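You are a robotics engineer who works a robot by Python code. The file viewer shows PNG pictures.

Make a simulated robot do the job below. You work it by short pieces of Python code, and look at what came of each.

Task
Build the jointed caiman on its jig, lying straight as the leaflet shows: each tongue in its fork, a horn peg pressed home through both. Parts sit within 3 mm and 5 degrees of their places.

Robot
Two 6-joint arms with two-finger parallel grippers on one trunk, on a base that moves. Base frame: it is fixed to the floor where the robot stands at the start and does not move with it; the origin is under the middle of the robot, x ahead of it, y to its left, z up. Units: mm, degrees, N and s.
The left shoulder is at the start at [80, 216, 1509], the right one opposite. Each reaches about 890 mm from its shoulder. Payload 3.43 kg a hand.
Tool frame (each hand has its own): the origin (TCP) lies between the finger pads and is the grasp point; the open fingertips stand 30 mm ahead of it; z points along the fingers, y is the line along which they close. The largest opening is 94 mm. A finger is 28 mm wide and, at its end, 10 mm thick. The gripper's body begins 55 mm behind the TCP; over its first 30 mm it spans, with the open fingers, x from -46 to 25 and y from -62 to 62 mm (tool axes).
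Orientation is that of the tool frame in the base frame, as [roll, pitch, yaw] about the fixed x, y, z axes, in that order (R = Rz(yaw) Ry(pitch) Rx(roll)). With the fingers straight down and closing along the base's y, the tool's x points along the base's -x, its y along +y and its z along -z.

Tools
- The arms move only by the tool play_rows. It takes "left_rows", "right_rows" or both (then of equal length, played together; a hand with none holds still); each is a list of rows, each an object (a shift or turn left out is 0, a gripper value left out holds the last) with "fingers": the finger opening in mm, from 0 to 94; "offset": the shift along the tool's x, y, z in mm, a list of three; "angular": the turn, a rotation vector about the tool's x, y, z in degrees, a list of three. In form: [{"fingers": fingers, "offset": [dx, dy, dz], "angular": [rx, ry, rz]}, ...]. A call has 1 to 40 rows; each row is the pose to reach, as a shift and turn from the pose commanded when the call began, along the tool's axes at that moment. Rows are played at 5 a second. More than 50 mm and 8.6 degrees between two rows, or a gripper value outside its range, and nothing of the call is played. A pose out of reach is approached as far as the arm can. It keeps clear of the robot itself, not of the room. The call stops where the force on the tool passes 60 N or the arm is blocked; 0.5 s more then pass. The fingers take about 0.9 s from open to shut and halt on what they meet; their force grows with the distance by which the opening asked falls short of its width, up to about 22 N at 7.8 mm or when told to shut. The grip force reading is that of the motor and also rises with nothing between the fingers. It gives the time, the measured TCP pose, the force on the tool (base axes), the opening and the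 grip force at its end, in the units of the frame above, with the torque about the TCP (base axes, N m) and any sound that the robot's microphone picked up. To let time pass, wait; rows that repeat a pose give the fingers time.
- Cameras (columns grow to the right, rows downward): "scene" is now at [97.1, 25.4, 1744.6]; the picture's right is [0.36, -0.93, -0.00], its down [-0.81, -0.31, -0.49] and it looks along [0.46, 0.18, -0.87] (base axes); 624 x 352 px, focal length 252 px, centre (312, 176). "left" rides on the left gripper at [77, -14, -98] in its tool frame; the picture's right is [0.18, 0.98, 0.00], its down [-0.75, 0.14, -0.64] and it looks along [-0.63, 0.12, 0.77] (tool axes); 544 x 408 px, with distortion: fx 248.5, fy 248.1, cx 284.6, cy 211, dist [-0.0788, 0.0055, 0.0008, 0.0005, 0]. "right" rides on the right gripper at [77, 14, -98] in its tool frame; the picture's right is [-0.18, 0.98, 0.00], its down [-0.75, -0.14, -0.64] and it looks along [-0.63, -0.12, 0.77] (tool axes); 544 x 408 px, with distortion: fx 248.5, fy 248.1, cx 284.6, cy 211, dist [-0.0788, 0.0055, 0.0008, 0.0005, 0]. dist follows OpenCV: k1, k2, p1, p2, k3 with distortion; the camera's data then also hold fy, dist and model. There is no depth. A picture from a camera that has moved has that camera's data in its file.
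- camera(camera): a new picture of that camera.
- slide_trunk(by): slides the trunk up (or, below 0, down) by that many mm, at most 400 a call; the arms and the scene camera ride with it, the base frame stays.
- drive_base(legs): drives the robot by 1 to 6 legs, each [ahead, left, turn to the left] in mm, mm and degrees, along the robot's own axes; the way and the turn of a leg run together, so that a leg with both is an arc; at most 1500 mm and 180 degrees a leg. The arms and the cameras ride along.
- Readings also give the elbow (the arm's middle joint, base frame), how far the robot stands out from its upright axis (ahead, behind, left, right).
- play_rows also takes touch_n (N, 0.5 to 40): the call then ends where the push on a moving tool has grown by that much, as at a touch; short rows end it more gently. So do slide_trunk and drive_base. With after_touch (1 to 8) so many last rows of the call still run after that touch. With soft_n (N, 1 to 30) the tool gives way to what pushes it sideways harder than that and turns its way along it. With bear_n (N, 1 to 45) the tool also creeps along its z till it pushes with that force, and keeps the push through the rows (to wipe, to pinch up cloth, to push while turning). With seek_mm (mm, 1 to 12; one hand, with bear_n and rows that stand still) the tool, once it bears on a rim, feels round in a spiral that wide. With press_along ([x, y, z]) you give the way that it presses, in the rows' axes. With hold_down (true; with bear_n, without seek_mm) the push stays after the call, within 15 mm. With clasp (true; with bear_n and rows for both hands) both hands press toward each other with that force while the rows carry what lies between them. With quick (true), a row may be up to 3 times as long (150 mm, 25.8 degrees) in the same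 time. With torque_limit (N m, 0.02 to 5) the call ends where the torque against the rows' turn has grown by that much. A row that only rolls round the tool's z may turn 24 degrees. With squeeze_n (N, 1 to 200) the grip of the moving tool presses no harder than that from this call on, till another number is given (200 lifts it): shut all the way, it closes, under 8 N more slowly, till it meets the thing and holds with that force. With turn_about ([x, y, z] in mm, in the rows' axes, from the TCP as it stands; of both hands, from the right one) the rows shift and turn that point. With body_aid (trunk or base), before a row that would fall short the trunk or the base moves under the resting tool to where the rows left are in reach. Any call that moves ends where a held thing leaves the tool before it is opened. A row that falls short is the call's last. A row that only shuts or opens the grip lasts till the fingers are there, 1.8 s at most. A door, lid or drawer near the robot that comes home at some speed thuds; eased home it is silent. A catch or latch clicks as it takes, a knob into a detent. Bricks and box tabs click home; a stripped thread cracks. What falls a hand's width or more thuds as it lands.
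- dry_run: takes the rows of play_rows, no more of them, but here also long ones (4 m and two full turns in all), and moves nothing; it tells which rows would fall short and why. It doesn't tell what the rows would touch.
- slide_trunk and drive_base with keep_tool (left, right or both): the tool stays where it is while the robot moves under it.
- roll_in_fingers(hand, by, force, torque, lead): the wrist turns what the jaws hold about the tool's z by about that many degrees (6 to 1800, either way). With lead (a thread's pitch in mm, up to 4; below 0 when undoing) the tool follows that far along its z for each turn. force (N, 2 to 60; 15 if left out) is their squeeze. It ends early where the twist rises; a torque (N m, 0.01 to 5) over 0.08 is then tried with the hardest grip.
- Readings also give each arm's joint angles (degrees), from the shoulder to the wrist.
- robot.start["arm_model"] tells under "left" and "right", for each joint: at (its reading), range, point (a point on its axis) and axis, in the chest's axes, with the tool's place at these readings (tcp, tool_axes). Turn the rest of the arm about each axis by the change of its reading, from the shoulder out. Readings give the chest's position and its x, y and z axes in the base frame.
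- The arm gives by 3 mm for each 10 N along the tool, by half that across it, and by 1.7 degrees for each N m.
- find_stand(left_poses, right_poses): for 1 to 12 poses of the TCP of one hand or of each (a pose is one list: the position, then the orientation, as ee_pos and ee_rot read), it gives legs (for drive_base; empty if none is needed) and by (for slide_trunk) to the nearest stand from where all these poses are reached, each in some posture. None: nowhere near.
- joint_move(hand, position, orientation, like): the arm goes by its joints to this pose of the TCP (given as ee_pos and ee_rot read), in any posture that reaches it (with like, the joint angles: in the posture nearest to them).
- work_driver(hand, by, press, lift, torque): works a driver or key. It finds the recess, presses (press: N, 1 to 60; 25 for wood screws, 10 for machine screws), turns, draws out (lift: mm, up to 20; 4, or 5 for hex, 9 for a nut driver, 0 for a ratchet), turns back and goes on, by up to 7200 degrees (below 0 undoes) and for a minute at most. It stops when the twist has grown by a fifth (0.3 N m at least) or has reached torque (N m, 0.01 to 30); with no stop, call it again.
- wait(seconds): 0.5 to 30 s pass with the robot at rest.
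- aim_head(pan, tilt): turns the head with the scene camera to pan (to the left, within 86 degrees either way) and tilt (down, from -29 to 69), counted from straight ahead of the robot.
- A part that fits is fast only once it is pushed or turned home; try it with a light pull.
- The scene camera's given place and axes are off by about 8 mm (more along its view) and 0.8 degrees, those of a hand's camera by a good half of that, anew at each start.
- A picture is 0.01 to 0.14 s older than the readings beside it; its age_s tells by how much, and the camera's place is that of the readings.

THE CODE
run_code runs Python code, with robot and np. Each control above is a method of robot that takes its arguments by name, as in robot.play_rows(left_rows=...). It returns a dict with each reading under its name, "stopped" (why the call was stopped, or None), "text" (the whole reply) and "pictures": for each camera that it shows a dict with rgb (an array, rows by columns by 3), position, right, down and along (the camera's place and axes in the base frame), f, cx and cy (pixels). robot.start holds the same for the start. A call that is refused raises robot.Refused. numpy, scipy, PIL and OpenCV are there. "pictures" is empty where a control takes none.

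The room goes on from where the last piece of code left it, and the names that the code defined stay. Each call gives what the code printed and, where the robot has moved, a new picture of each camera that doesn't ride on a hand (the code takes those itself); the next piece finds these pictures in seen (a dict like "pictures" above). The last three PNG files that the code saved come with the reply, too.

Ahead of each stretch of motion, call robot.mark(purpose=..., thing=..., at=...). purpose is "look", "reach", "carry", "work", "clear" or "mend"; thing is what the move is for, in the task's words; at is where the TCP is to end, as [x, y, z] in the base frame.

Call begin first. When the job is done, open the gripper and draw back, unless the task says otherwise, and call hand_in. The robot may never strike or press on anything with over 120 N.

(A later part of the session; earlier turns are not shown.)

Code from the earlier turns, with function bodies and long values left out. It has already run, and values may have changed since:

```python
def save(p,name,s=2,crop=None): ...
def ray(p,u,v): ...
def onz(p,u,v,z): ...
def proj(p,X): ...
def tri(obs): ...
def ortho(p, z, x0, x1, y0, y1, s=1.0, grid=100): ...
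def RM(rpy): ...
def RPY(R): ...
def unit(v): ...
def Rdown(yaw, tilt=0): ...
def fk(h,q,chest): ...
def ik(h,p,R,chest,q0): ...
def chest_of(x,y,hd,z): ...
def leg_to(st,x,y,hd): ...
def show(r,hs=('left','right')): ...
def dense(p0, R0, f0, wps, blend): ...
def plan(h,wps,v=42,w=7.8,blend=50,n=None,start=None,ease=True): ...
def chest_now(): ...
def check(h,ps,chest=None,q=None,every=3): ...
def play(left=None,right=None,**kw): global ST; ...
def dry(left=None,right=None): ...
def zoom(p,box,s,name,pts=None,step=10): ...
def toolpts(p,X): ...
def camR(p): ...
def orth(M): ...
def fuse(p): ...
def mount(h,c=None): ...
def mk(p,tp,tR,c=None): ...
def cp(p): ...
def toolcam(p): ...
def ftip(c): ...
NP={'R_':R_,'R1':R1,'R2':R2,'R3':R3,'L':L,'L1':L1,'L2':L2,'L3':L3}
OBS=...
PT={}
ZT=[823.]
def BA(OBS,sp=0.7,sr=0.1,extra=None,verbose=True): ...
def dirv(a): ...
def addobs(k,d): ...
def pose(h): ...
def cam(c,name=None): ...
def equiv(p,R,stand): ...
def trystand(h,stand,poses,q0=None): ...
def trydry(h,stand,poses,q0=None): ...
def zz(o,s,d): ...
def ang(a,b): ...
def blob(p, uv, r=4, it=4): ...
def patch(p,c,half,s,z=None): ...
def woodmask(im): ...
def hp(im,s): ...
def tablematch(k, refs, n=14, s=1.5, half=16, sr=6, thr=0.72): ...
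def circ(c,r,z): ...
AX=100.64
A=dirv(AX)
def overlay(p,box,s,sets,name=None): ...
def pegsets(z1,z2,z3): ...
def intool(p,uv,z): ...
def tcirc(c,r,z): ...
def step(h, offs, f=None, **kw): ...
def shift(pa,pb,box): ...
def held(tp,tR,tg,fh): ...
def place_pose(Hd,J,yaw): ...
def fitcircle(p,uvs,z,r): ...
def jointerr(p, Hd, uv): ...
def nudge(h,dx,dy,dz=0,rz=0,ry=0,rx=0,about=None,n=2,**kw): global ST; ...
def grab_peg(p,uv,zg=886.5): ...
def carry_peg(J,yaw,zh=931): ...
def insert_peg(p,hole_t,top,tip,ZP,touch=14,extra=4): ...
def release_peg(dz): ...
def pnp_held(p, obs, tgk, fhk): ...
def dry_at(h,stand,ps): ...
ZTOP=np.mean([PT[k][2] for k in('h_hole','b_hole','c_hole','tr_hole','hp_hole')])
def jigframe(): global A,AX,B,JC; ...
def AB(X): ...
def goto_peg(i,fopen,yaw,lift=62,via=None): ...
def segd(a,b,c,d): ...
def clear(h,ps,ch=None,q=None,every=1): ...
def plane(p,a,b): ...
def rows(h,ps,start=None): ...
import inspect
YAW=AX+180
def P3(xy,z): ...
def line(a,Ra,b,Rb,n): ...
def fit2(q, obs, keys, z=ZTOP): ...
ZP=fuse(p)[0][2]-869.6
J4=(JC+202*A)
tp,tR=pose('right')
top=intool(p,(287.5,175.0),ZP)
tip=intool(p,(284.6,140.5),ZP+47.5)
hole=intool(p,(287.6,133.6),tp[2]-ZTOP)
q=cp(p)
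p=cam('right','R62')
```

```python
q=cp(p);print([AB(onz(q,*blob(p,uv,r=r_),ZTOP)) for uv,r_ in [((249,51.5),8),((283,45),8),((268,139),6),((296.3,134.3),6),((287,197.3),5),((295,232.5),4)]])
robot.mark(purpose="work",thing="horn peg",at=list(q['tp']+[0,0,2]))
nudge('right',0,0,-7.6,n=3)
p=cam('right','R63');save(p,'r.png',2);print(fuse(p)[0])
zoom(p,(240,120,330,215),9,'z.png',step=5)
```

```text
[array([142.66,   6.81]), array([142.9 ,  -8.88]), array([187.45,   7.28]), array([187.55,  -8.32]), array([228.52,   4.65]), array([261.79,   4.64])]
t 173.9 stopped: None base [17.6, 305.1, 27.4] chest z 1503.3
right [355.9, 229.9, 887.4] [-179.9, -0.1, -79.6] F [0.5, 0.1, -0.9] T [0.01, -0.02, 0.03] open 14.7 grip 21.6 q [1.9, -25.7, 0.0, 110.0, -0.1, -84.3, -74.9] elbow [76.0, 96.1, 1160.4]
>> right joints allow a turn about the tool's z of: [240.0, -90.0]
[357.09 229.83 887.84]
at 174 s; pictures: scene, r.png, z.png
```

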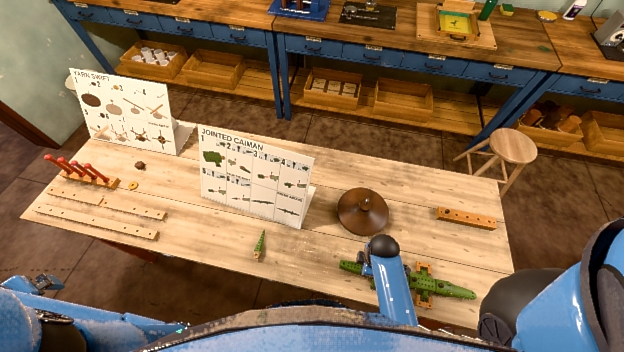

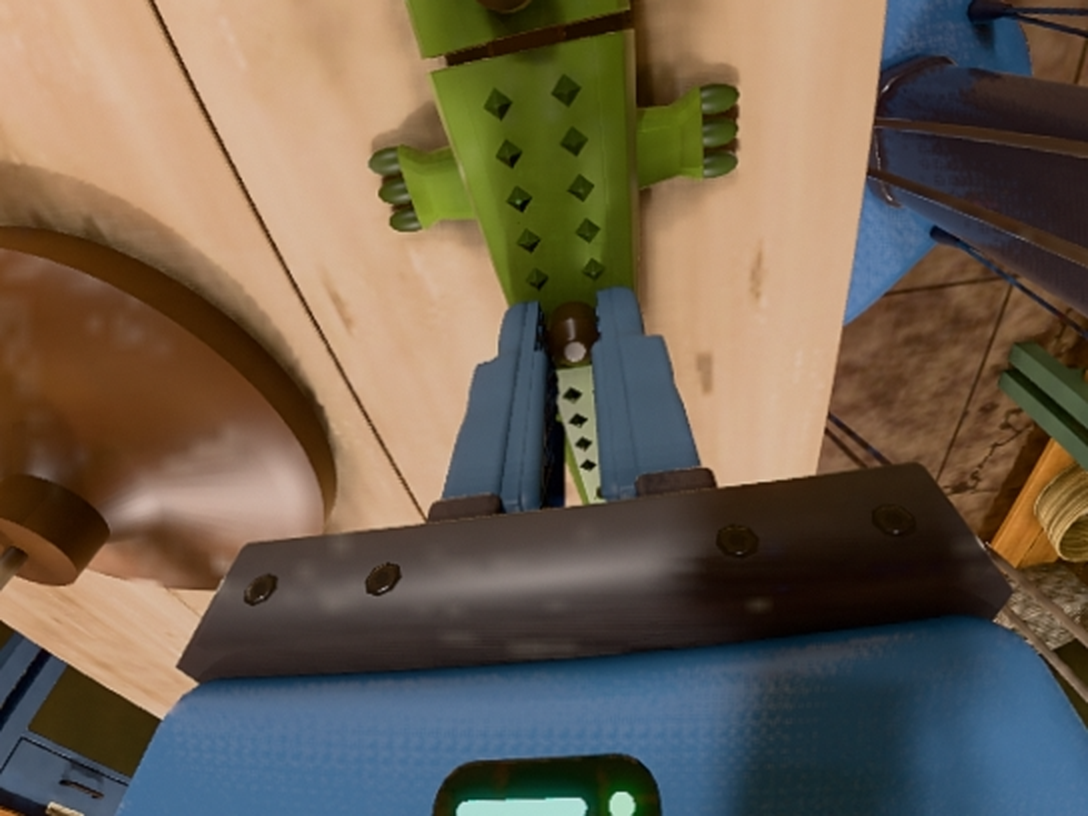

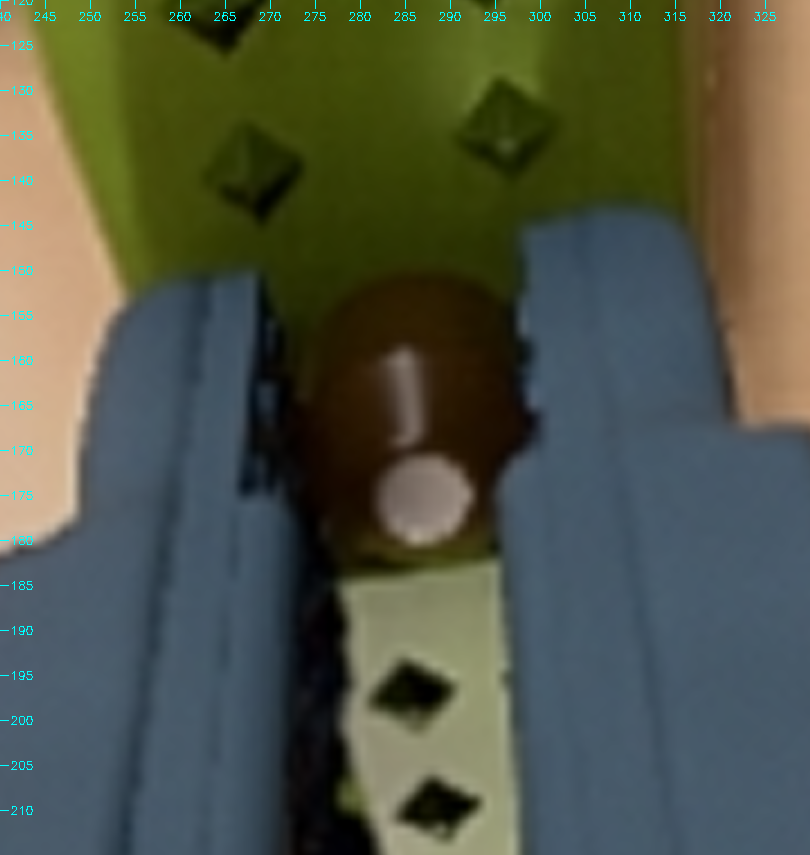

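```python
p0,R0=pose('right');p1=p0-[0,0,1.3];up=p1+[0,0,26];up2=p1+[0,0,50]+28*A
robot.mark(purpose="clear",thing="horn peg",at=list(up2))
play(right=[(p1,R0,0),(p1,R0,28)]+plan('right',[(up,R0,30),(up2,R0,46)],v=30,blend=14,start=(p1,R0))[0:0]+[(p1+[0,0,7],R0,28),(p1+[0,0,24],R0,32),(p1+[0,0,42]+12*A,R0,40),(up2,R0,46)])
p=cam('right','R64');save(p,'r.png',2);print(fuse(p)[0])
zoom(p,(240,70,330,215),6,'z.png',step=10)
```

```text
t 176.5 stopped: None base [17.5, 305.0, 27.4] chest z 1503.4
right [352.7, 256.7, 936.1] [180.0, 0.0, -79.7] F [-0.6, -1.0, 0.6] T [0.01, -0.05, 0.01] open 45.8 grip 0.0 q [-5.4, -25.3, 0.0, 118.6, -0.1, -93.3, -67.5] elbow [84.0, 85.3, 1159.7]
>> right joints allow a turn about the tool's z of: [240.0, -100.0]
[352.83 257.14 937.13]
at 177 s; pictures: scene, r.png, z.png
```

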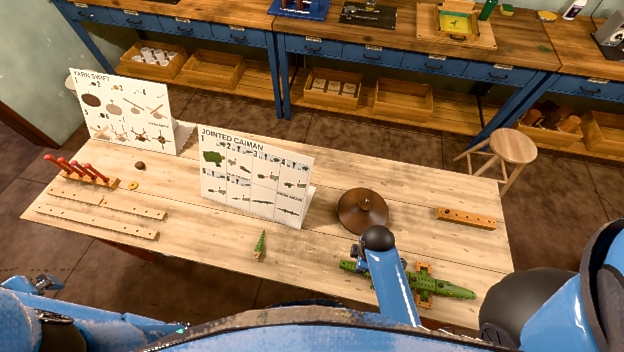

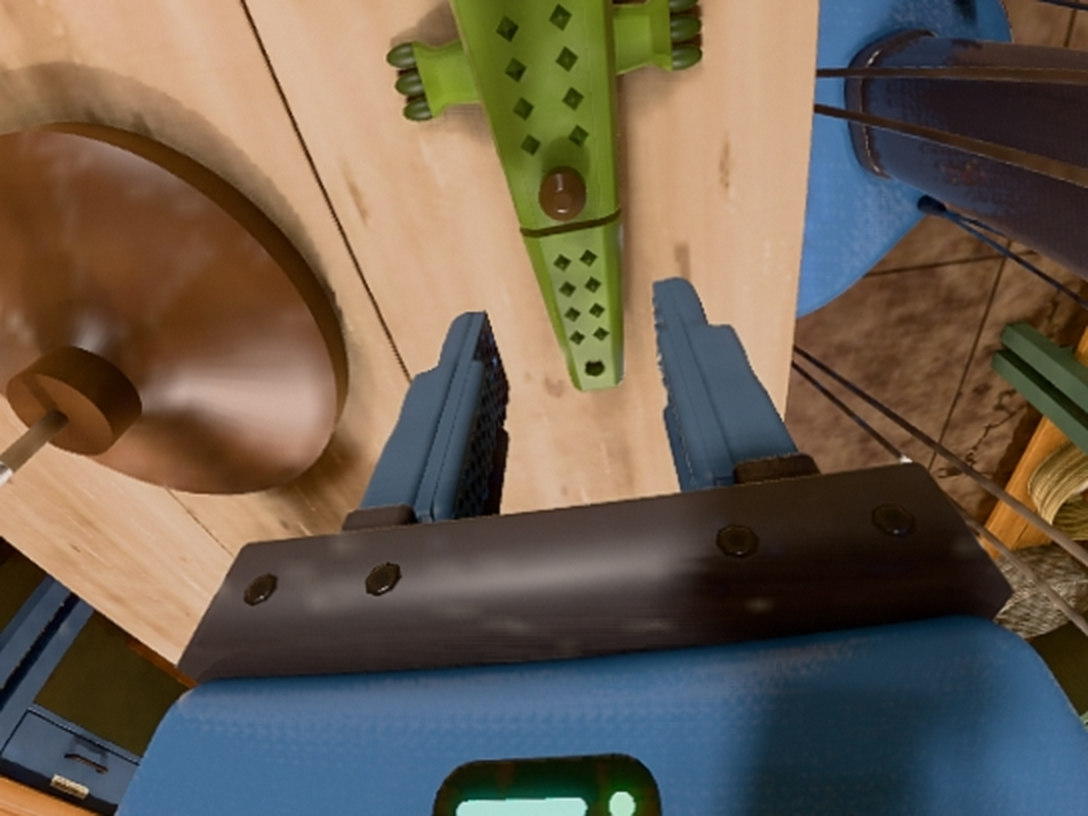

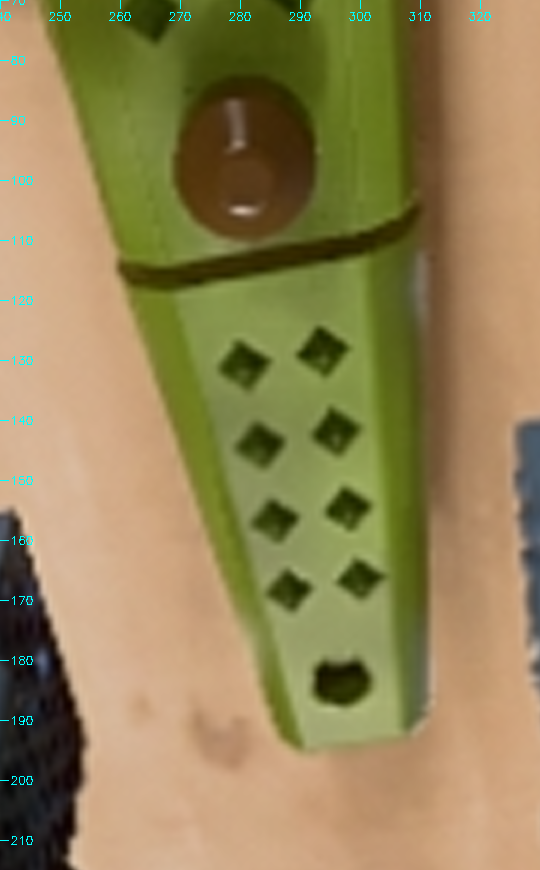

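```python
q=cp(p)
print([AB(onz(q,*blob(p,uv,r=r_),ZTOP)) for uv,r_ in [((254,14.5),7),((280,8.5),7),((265,72.3),6),((289,67.5),6),((280.7,130.7),5),((293.8,128.3),5),((288,168.3),4),((300,166.5),4),((297,183.5),6)]])
ims=[]
for k in NP:
    pp=NP[k]
    try: qq=cp(pp)
    except Exception as e: continue
    X=np.array([PT['tt_tongue'],PT['tt_tip']]);rel=X-qq['position']
    if (rel@qq['along']<=0).any(): continue
    uv=proj(qq,X);H_,W_=pp['rgb'].shape[:2]
    if (uv>5).all() and (uv[:,0]<W_-5).all() and (uv[:,1]<H_-5).all() and (np.hypot(rel@qq['right'],rel@qq['down'])<1.6*(rel@qq['along'])).all(): print(k,uv.round().tolist(),np.linalg.norm(rel[0]).round())
```

```text
[array([154.45,   6.44]), array([154.34,  -9.44]), array([187.46,   7.02]), array([188.25,  -8.53]), array([229.57,   4.62]), array([229.51,  -5.42]), array([262.71,   4.74]), array([262.76,  -5.17]), array([279.17,  -0.02])]
R2 [[96.0, 247.0], [135.0, 222.0]] 649.0
R3 [[6.0, 252.0], [58.0, 216.0]] 544.0
L [[531.0, 24.0], [488.0, 110.0]] 397.0
L1 [[128.0, 28.0], [117.0, 106.0]] 339.0
R13 [[347.0, 374.0], [306.0, 371.0]] 723.0
R14 [[349.0, 397.0], [306.0, 393.0]] 711.0
R15 [[349.0, 398.0], [306.0, 393.0]] 711.0
R16 [[349.0, 397.0], [306.0, 392.0]] 712.0
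R17 [[490.0, 363.0], [450.0, 363.0]] 909.0
R18 [[508.0, 399.0], [465.0, 399.0]] 893.0
R19 [[507.0, 400.0], [464.0, 400.0]] 893.0
R20 [[354.0, 389.0], [299.0, 384.0]] 544.0
R21 [[352.0, 397.0], [299.0, 392.0]] 575.0
R22 [[354.0, 398.0], [301.0, 393.0]] 576.0
R23 [[447.0, 387.0], [410.0, 386.0]] 923.0
R24 [[451.0, 400.0], [412.0, 398.0]] 911.0
R25 [[347.0, 364.0], [302.0, 361.0]] 640.0
R26 [[351.0, 387.0], [303.0, 383.0]] 626.0
R27 [[351.0, 386.0], [303.0, 382.0]] 626.0
R28 [[350.0, 385.0], [303.0, 381.0]] 627.0
R29 [[351.0, 387.0], [303.0, 382.0]] 627.0
R30 [[351.0, 385.0], [303.0, 381.0]] 628.0
R31 [[106.0, 365.0], [74.0, 341.0]] 771.0
R32 [[93.0, 398.0], [57.0, 374.0]] 756.0
R33 [[445.0, 342.0], [392.0, 346.0]] 611.0
R34 [[376.0, 332.0], [317.0, 330.0]] 491.0
R35 [[351.0, 372.0], [286.0, 366.0]] 447.0
R36 [[352.0, 382.0], [290.0, 377.0]] 473.0
R37 [[451.0, 384.0], [412.0, 383.0]] 883.0
R38 [[455.0, 394.0], [414.0, 393.0]] 877.0
R39 [[345.0, 346.0], [296.0, 343.0]] 572.0
R40 [[350.0, 376.0], [297.0, 371.0]] 557.0
R41 [[350.0, 375.0], [298.0, 370.0]] 558.0
R42 [[351.0, 374.0], [298.0, 370.0]] 558.0
R43 [[350.0, 376.0], [297.0, 372.0]] 556.0
R45 [[60.0, 312.0], [115.0, 292.0]] 560.0
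R48 [[93.0, 305.0], [142.0, 287.0]] 604.0
R51 [[355.0, 382.0], [293.0, 377.0]] 475.0
R52 [[354.0, 383.0], [292.0, 377.0]] 473.0
R53 [[346.0, 334.0], [292.0, 332.0]] 499.0
R54 [[305.0, 375.0], [239.0, 364.0]] 422.0
R55 [[352.0, 369.0], [284.0, 364.0]] 421.0
R56 [[353.0, 371.0], [285.0, 365.0]] 422.0
R57 [[344.0, 320.0], [285.0, 318.0]] 449.0
R58 [[420.0, 280.0], [355.0, 297.0]] 387.0
R59 [[455.0, 380.0], [414.0, 378.0]] 850.0
R60 [[457.0, 390.0], [415.0, 388.0]] 838.0
R61 [[346.0, 330.0], [291.0, 328.0]] 493.0
R62 [[351.0, 359.0], [291.0, 355.0]] 472.0
R63 [[351.0, 358.0], [291.0, 354.0]] 473.0
R64 [[346.0, 322.0], [289.0, 320.0]] 466.0
at 177 s; pictures: none, as the robot has not moved
```

```python
zoom(NP['L1'],(85,0,165,120),7,'z.png')
zoom(NP['L'],(470,0,544,125),7,'z2.png')
s=cam('scene','S65');zoom(s,(235,220,285,270),14,'z3.png')
```

```text
at 177 s; pictures: z.png, z2.png, z3.png
```

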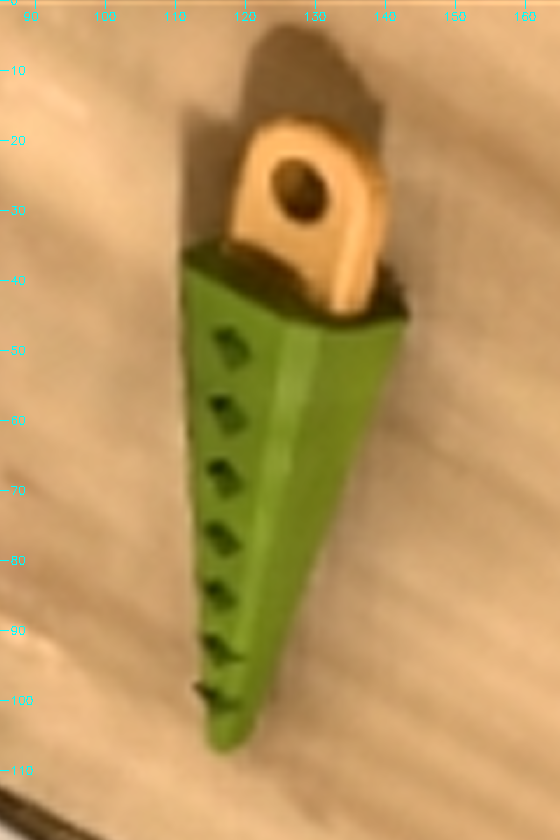

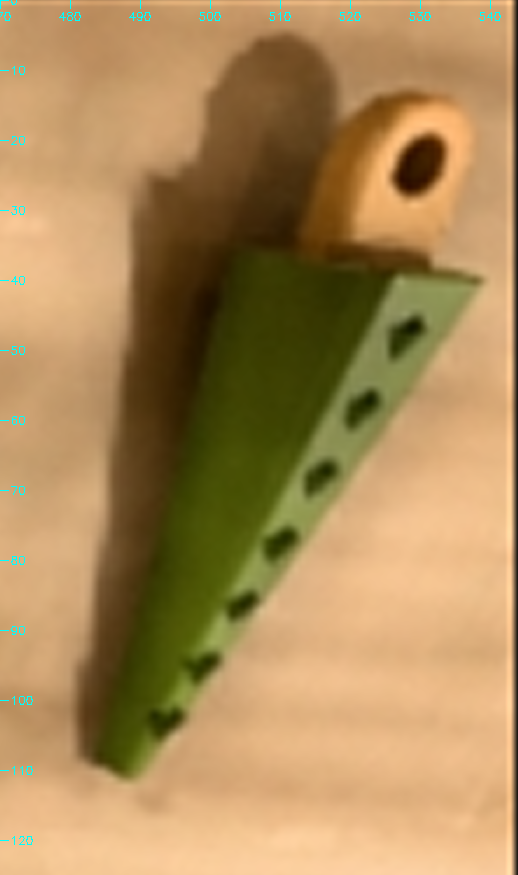

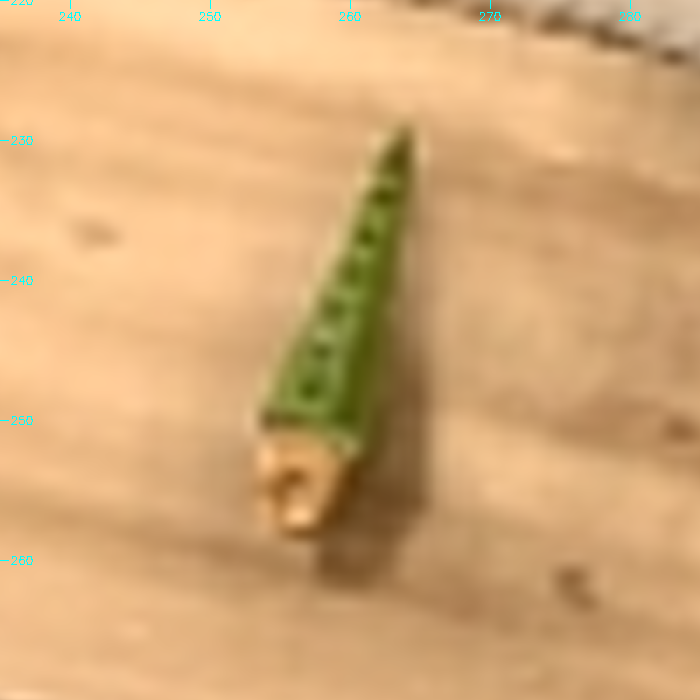

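```python
d_tt=unit((PT['tt_tip']-PT['tt_tongue'])*[1,1,0]);yw_tt=ang(PT['tt_tongue'],PT['tt_tip']);print(yw_tt)
Gt=PT['tt_tongue']+34*d_tt;Gt[2]=853.5;Rt=Rdown(yw_tt+180)
pre=Gt+[0,0,52]
pr=plan('right',[(pre+[3,-25,14],Rt,48),(pre,Rt,48)],v=44,blend=18)
clear('right',pr+[(Gt,Rt,44)],every=2)
t=robot.dry_run(right_rows=rows('right',pr+[(Gt,Rt,44)]))['text'];print(len(pr),t)
```

```text
14.017319097907784
0 [351. 265. 937.] q [ -8. -25.   0. 118.  -0. -94. -63.] err 0.0 elbow [  90.   81. 1159.] leaflet 271/205/201 spindle 166
2 [341. 314. 934.] q [-20. -21.   0. 115.   0. -94. -38.] err 0.0 elbow [ 123.   81. 1152.] leaflet 242/176/161 spindle 175
4 [329. 370. 931.] q [-30. -15.   0. 110.   0. -95. -12.] err 0.0 elbow [ 156.  101. 1144.] leaflet 217/148/122 spindle 197
6 [317. 427. 928.] q [-37.  -8.   0. 103.   0. -95.  11.] err 0.0 elbow [ 182.  138. 1140.] leaflet 202/127/94 spindle 229
8 [306. 483. 925.] q [-43.  -0.   0.  95.   0. -95.  31.] err 0.0 elbow [ 199.  182. 1141.] leaflet 200/118/87 spindle 269
10 [294. 539. 922.] q [-47.   8.   0.  85.   0. -93.  51.] err 0.0 elbow [ 210.  231. 1149.] leaflet 211/126/101 spindle 312
12 [284. 591. 911.] q [-50.  16.   0.  72.   0. -88.  64.] err 0.0 elbow [ 217.  282. 1166.] leaflet 226/140/126 spindle 354
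14 [283. 600. 854.] q [-51.  21.   0.  54.   0. -75.  64.] err 0.0 elbow [ 222.  310. 1178.] leaflet 204/116/112 spindle 350
14 every row is in reach
at 177 s; pictures: scene
```

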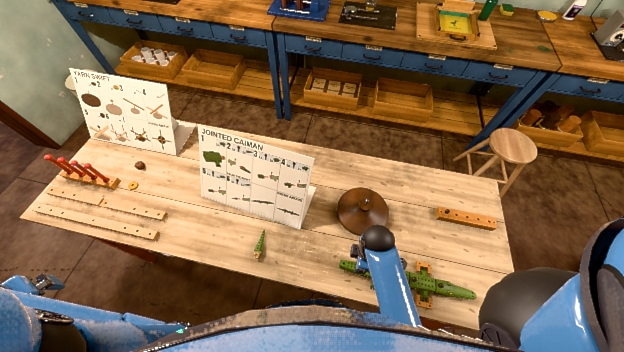

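```python
robot.mark(purpose="reach",thing="tail tip",at=list(Gt))
play(right=pr)
p=cam('right','R65');save(p,'r.png',2);print(fuse(p)[0])
zoom(p,(240,80,340,250),5,'z.png',step=10)
```

```text
t 179.9 stopped: None base [17.5, 305.0, 27.4] chest z 1503.4
right [280.6, 598.9, 904.4] [-180.0, 0.0, -165.6] F [-0.3, 0.3, 0.1] T [0.0, 0.02, 0.03] open 48.1 grip 0.1 q [-50.8, 17.9, 0.0, 67.9, -0.1, -85.8, 63.9] elbow [218.2, 293.0, 1172.5]
>> right joints allow a turn about the tool's z of: [100.0, -230.0]
[281.05 599.05 905.17]
at 180 s; pictures: scene, r.png, z.png
```

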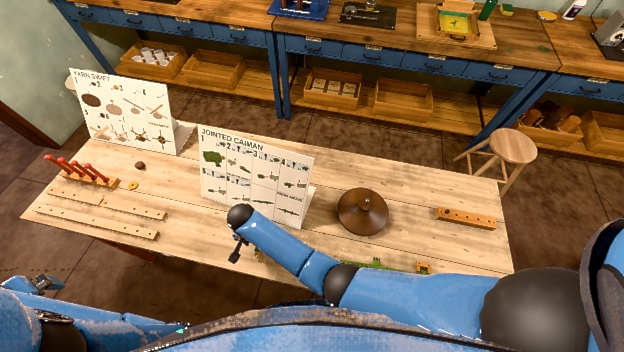

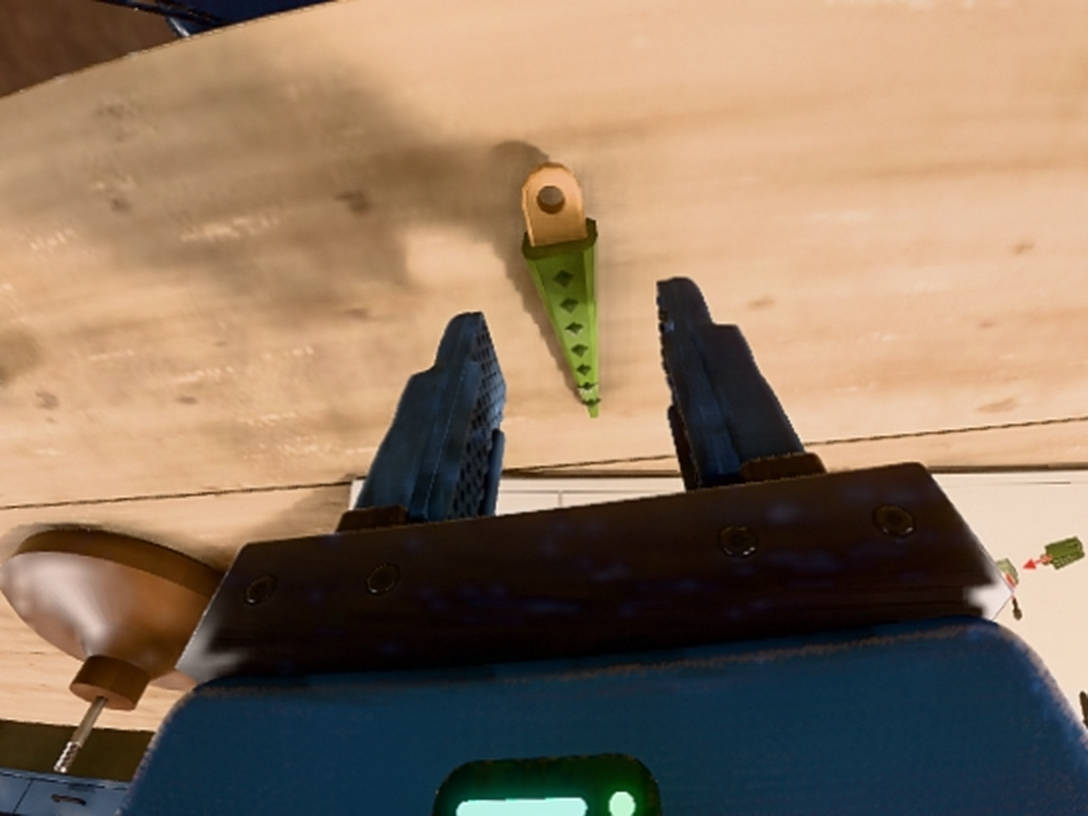

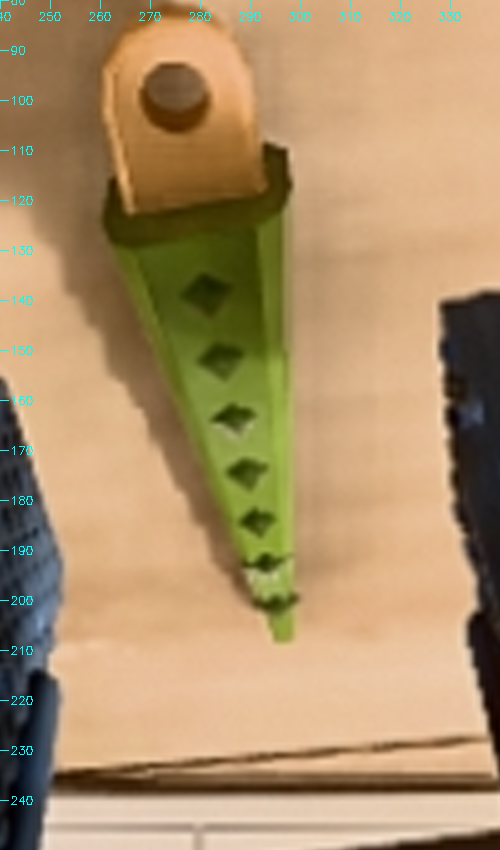

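```python
zoom(p,(255,75,300,135),14,'z.png',step=5)
o65=dict(tt_tongue=(274.9,99.2),tt_s1=(281.1,138.7),tt_s3=(286.5,163.6),tt_s5=(291.1,184.3),tt_s7=(295,200.7))
oL1=dict(tt_tongue=(127.8,27.3),tt_s1=(118,49.7),tt_s3=(117.1,68.5),tt_s5=(116.2,85.1),tt_s7=(116.2,99.6))
oL=dict(tt_tongue=(530,23.6),tt_s1=(528,48),tt_s3=(515.6,68.1),tt_s5=(504.3,86.5),tt_s7=(493.6,102.9))
addobs('R65',o65);addobs('L1',oL1);addobs('L',oL)
tablematch('R65',['L','L1'],thr=0.65,n=16)
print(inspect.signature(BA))
for k in o65:
    print(k,tri([(cp(NP[n]),*o[k]) for n,o in (('R65',o65),('L1',oL1),('L',oL))]))
```

```text
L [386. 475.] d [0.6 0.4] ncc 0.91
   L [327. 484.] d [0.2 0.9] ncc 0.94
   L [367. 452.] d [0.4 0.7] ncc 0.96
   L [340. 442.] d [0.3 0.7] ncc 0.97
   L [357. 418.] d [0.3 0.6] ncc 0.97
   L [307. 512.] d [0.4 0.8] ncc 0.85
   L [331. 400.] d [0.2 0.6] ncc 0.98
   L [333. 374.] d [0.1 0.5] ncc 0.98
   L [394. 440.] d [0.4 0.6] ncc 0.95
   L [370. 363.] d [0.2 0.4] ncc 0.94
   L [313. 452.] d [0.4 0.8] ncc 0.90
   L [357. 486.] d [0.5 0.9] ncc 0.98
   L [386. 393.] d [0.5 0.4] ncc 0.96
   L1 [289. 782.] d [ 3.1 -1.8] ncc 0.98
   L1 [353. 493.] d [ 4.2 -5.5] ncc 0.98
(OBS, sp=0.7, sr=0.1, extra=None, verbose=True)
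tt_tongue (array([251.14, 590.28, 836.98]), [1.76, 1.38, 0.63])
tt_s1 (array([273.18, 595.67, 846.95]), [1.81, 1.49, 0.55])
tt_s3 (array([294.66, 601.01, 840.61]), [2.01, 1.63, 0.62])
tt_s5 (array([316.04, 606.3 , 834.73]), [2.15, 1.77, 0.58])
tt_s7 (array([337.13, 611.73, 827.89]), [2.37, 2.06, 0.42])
at 180 s; pictures: z.png
```

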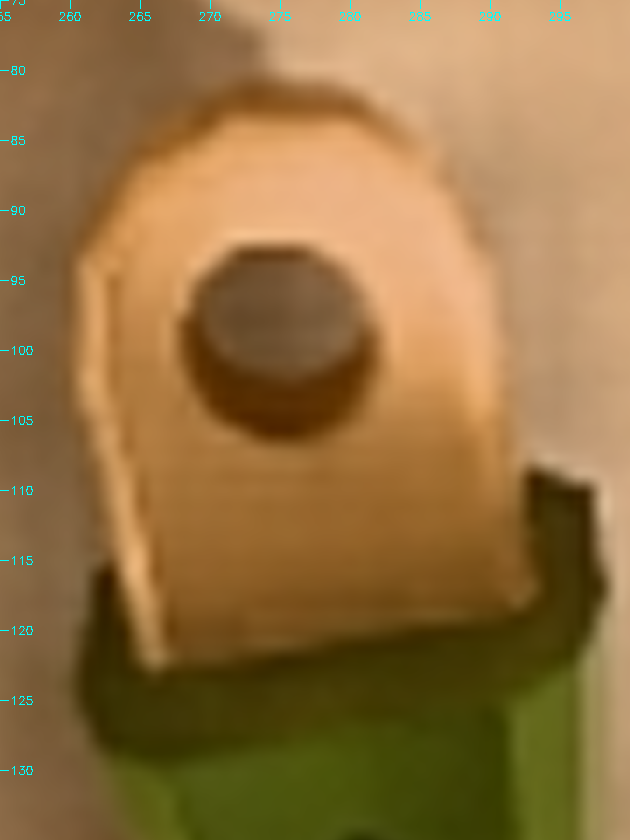

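```python
import io,contextlib
BA(OBS,verbose=False)
for k in o65: print(k,PT[k])
print(ZT, cp(NP['R65'])['tp'])
zoom(NP['R58'],(150,0,275,160),7,'z.png')
```

```text
tt_tongue [251.26 589.53 839.24]
tt_s1 [273.21 594.91 848.98]
tt_s3 [294.62 600.2  842.63]
tt_s5 [315.97 605.48 836.74]
tt_s7 [337.03 610.86 829.9 ]
[np.float64(818.5430784735731)] [280.57 599.52 905.09]
at 180 s; pictures: z.png
```

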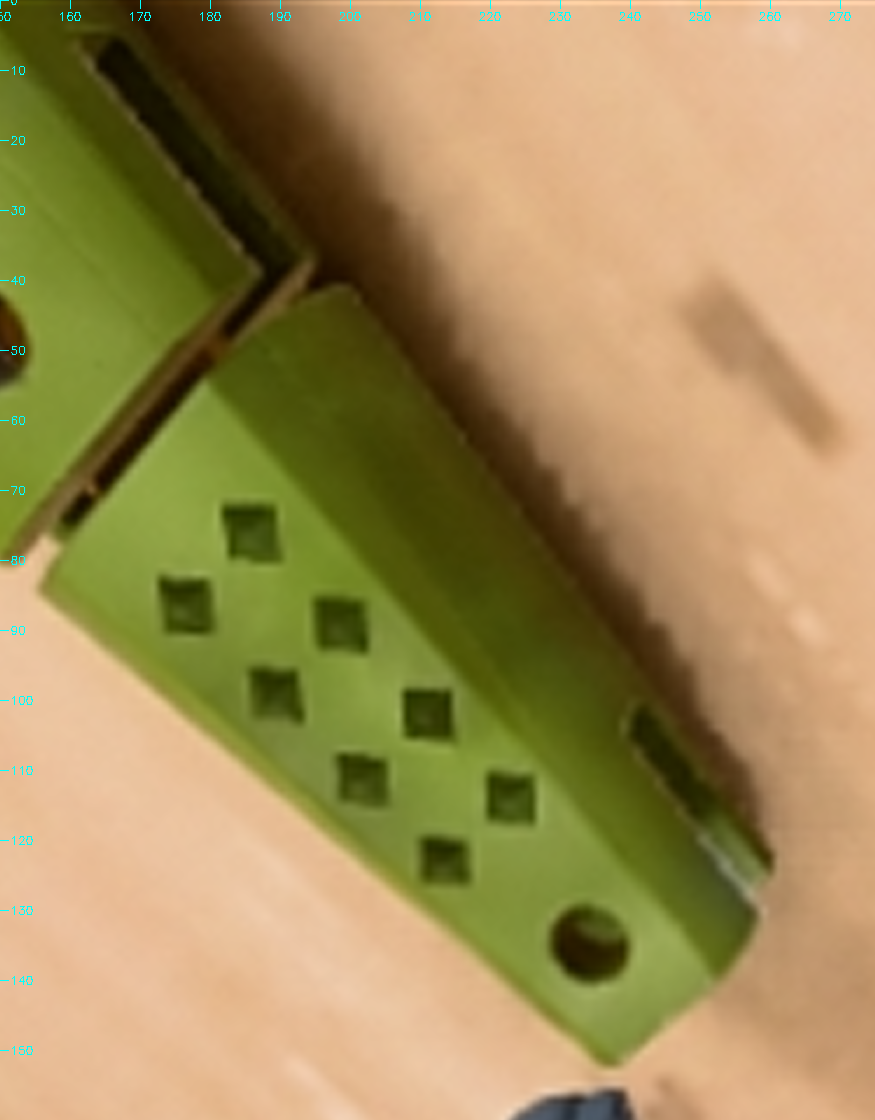

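```python
p=NP['R65'];q=cp(p)
tg=PT['tt_tongue'];d_tt=unit((PT['tt_s7']-tg)*[1,1,0]);yw_tt=ang(tg,PT['tt_s7'])
ff=[onz(q,*uv,839.3) for uv in [(266.5,122.5),(293,117.8)]];print([(f-tg)@d_tt for f in ff],np.linalg.norm(ff[0]-ff[1]),yw_tt)
Gt=tg+33.5*d_tt;Gt[2]=854.3;Rt=Rdown(yw_tt+180);print(Gt,pose('right')[0])
pr=plan('right',[(Gt+[0,0,22],Rt,44),(Gt,Rt,42)],v=16,blend=8)
robot.mark(purpose="reach",thing="tail tip",at=list(Gt))
play(right=pr+[(Gt,Rt,0)],squeeze_n=13)
p=cam('right','R66');save(p,'r.png',2);print(fuse(p)[0])
zoom(p,(240,90,340,260),5,'z.png',step=10)
```

```text
[np.float64(13.693110414632597), np.float64(13.609409638580933)] 17.814181810755326 13.969172258114618
[283.77 597.61 854.3 ] [280.57 599.52 905.09]
t 182.7 stopped: None base [17.6, 305.0, 27.4] chest z 1503.4
right [284.7, 598.5, 853.8] [-179.8, 0.0, -166.2] F [0.1, -0.7, 1.9] T [0.04, -0.04, 0.01] open 23.0 grip 12.7 q [-50.3, 20.9, 0.0, 53.8, -0.1, -74.9, 63.9] elbow [220.9, 309.1, 1180.0]
>> right joints allow a turn about the tool's z of: [100.0, -230.0]
[284.84 597.6  853.67]
at 183 s; pictures: scene, r.png, z.png
```

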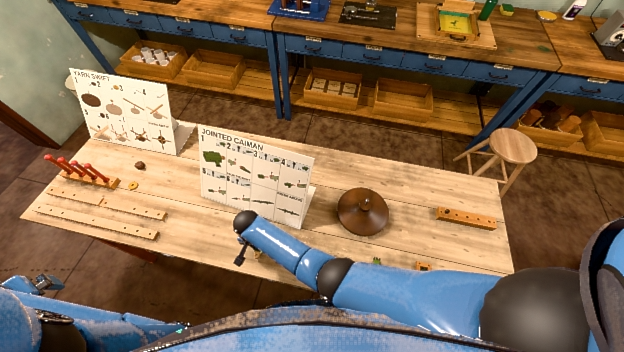

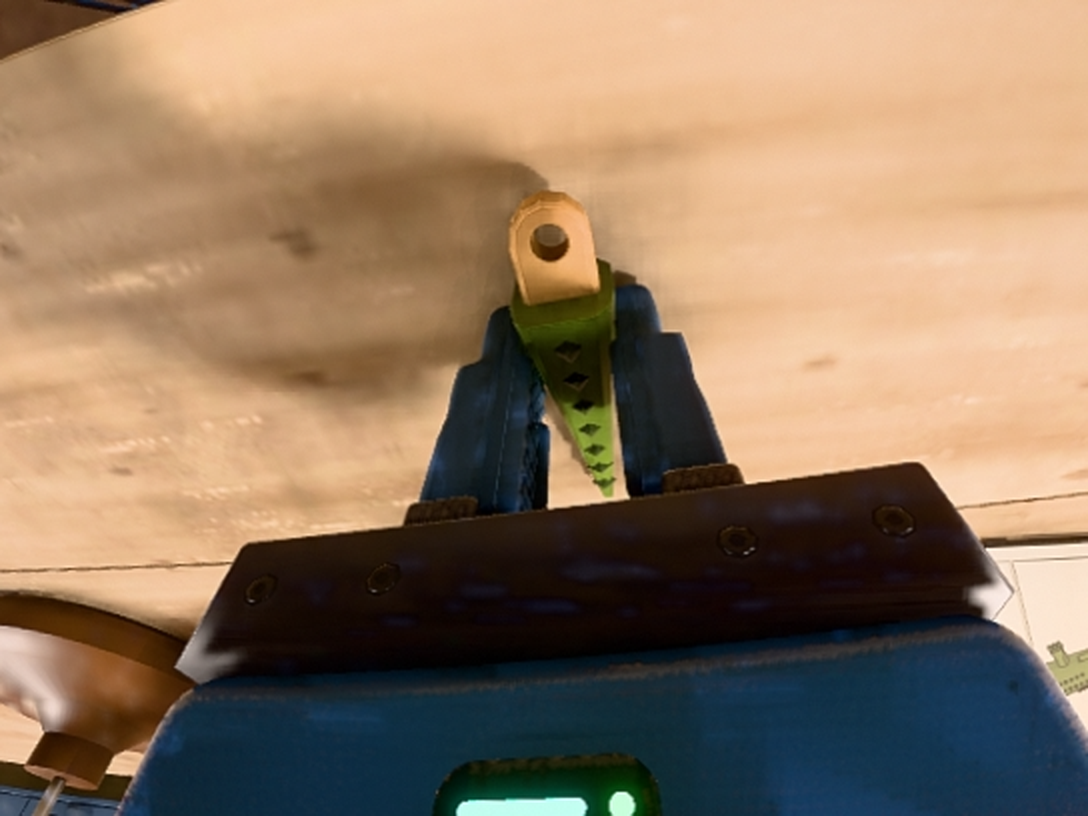

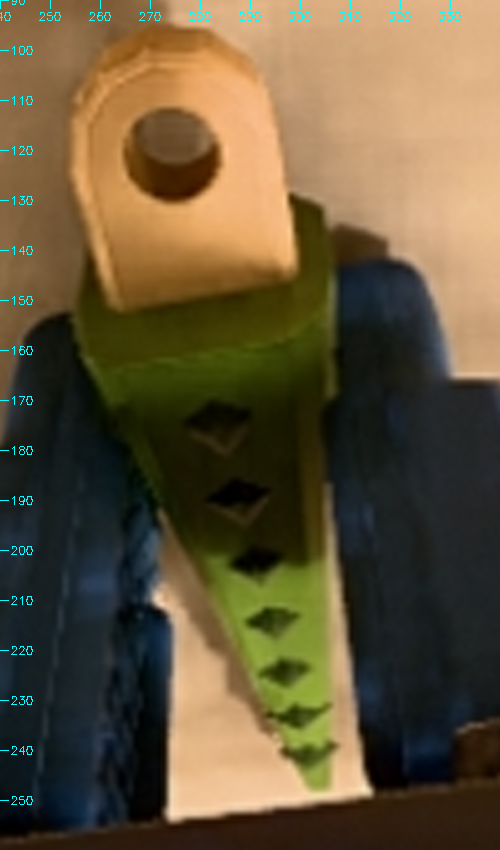

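```python
o66=dict(tt_tongue=(274.6,120.6),tt_s1=(283.5,175),tt_s3=(291.2,202.5),tt_s5=(296.7,224.3),tt_s7=(301.6,240.7))
Hd=pnp_held(p,o66,'tt_tongue','tt_s7');print(Hd, RPY(Hd['Rrel']))
q64=cp(NP['R64']);J5=onz(q64,*blob(NP['R64'],(297,183.5),r=6),ZTOP);print(J5,AB(J5))
T,RT=place_pose(Hd,J5,AX);print(T,RPY(RT))
p0,R0=pose('right')
pre=T+31*A+[0,0,7]
pr=plan('right',[(p0+[0,0,34],None,None),(pre+28*A+[0,0,22],RT,None),(pre,RT,None)],v=36,blend=[18,16])
clear('right',pr,every=3);t=robot.dry_run(right_rows=rows('right',pr))['text'];print(len(pr),t);assert 'every row' in t
robot.mark(purpose="carry",thing="tail tip",at=list(T))
play(right=pr)
p=cam('right','R67');save(p,'r.png',2);print(fuse(p)[0])
zoom(p,(225,10,335,180),5,'z.png',step=10)
```

```text
moved [-0.87 -0.39  1.52  0.16] res 0.36315097711428734
{'tg': array([35.47, -0.09, 12.92]), 'fh': array([-52.92,   0.47,  22.23]), 'Rrel': array([[ 1.  , -0.01,  0.  ],
       [-0.01, -1.  ,  0.  ],
       [ 0.  , -0.  , -1.  ]]), 'z': np.float64(853.669183182834), 'zt': np.float64(839.2360772400408)} [-179.8    -0.01   -0.34]
[343.82 303.32 852.15] [279.11  -0.05]
[350.3  268.44 852.15] [-179.8    -0.01  100.3 ]
0 [285. 598. 863.] q [-50.  20.   0.  57.  -0. -77.  64.] err 0.0 elbow [ 221.  304. 1175.] leaflet 207/119/111 spindle 350
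3 [295. 549. 886.] q [-48.  10.   0.  75.  -0. -86.  78.] err 0.0 elbow [ 213.  247. 1153.] leaflet 195/131/87 spindle 319
6 [308. 482. 885.] q [-43.   0.   0.  87.   0. -88.  96.] err 0.0 elbow [ 201.  186. 1141.] leaflet 177/100/64 spindle 266
9 [321. 416. 883.] q [-36.  -8.   0.  96.   0. -88. 112.] err 0.0 elbow [ 180.  135. 1140.] leaflet 180/71/78 spindle 221
12 [335. 348. 882.] q [-26. -16.   0. 102.   0. -86. 125.] err 0.0 elbow [ 148.   97. 1145.] leaflet 203/115/120 spindle 185
15 [345. 299. 859.] q [-16. -20.   0. 101.   0. -81. 123.] err 0.0 elbow [ 122.   87. 1151.] leaflet 222/159/156 spindle 170
16 every row is in reach
t 186.3 stopped: None base [17.6, 305.1, 27.4] chest z 1503.8
right [346.1, 301.6, 857.8] [179.9, -0.7, 100.1] F [-0.3, 7.4, -0.6] T [0.23, 0.06, 0.0] open 22.5 grip 12.0 q [-15.5, -20.2, 0.0, 100.9, 0.7, -80.1, 122.7] elbow [119.2, 86.9, 1152.4]
>> right joints allow a turn about the tool's z of: [50.0, -290.0]
[346.68 300.64 857.85]
at 186 s; pictures: scene, r.png, z.png
```

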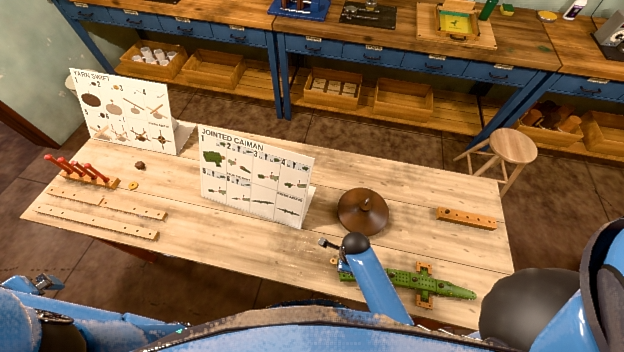

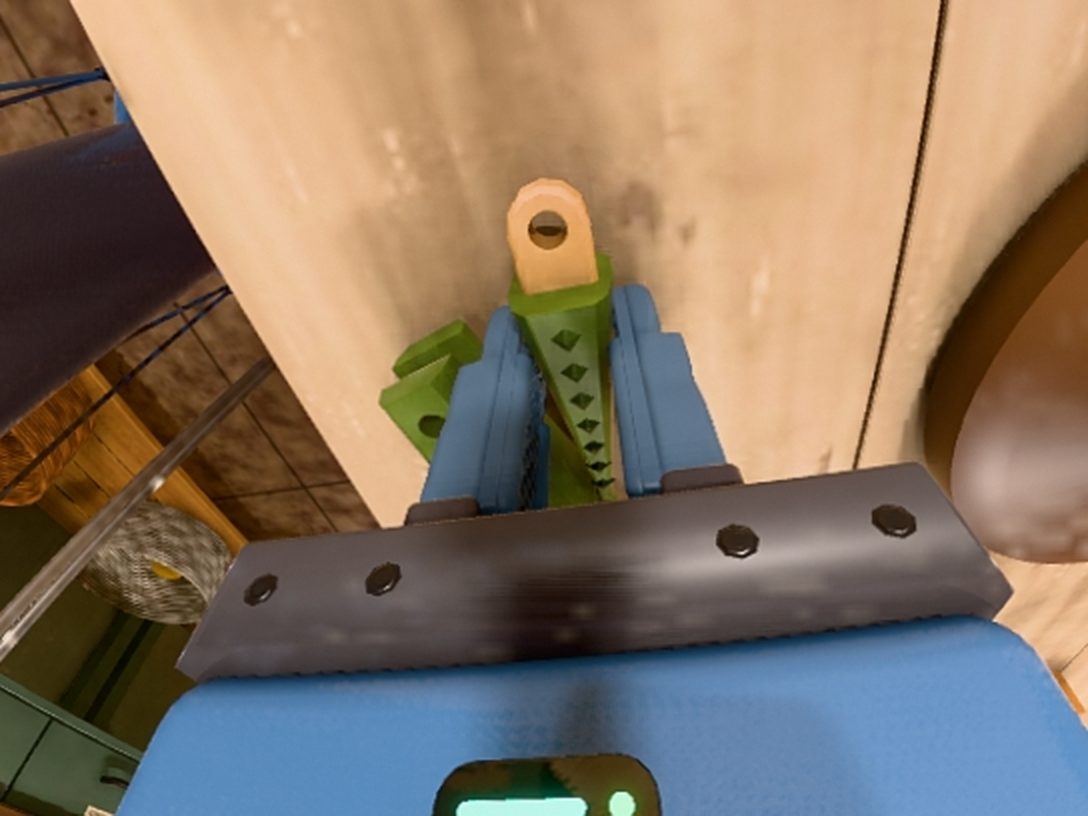

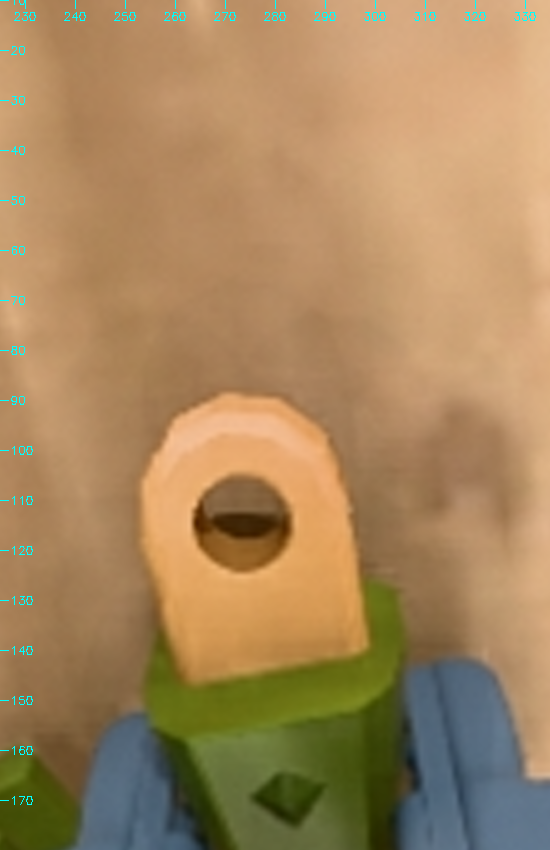

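```python
s=cam('scene','S67');zoom(s,(310,225,490,325),6,'z.png',step=20)
zoom(p,(180,140,330,265),7,'z2.png',step=10)
q=cp(p)
for uv,z in [((216,213),ZTOP),((190,196),ZTOP)]:
    X=onz(q,*uv,z);print(X,AB(X))
print(AB(q['tp']))
l=cam('left','L67');save(l,'l.png',1.5)
```

```text
[307.37 287.95 852.15] [270.73 -38.71]
[295.69 299.42 852.15] [284.17 -48.08]
[275.95   2.26]
at 186 s; pictures: z.png, z2.png, l.png
```

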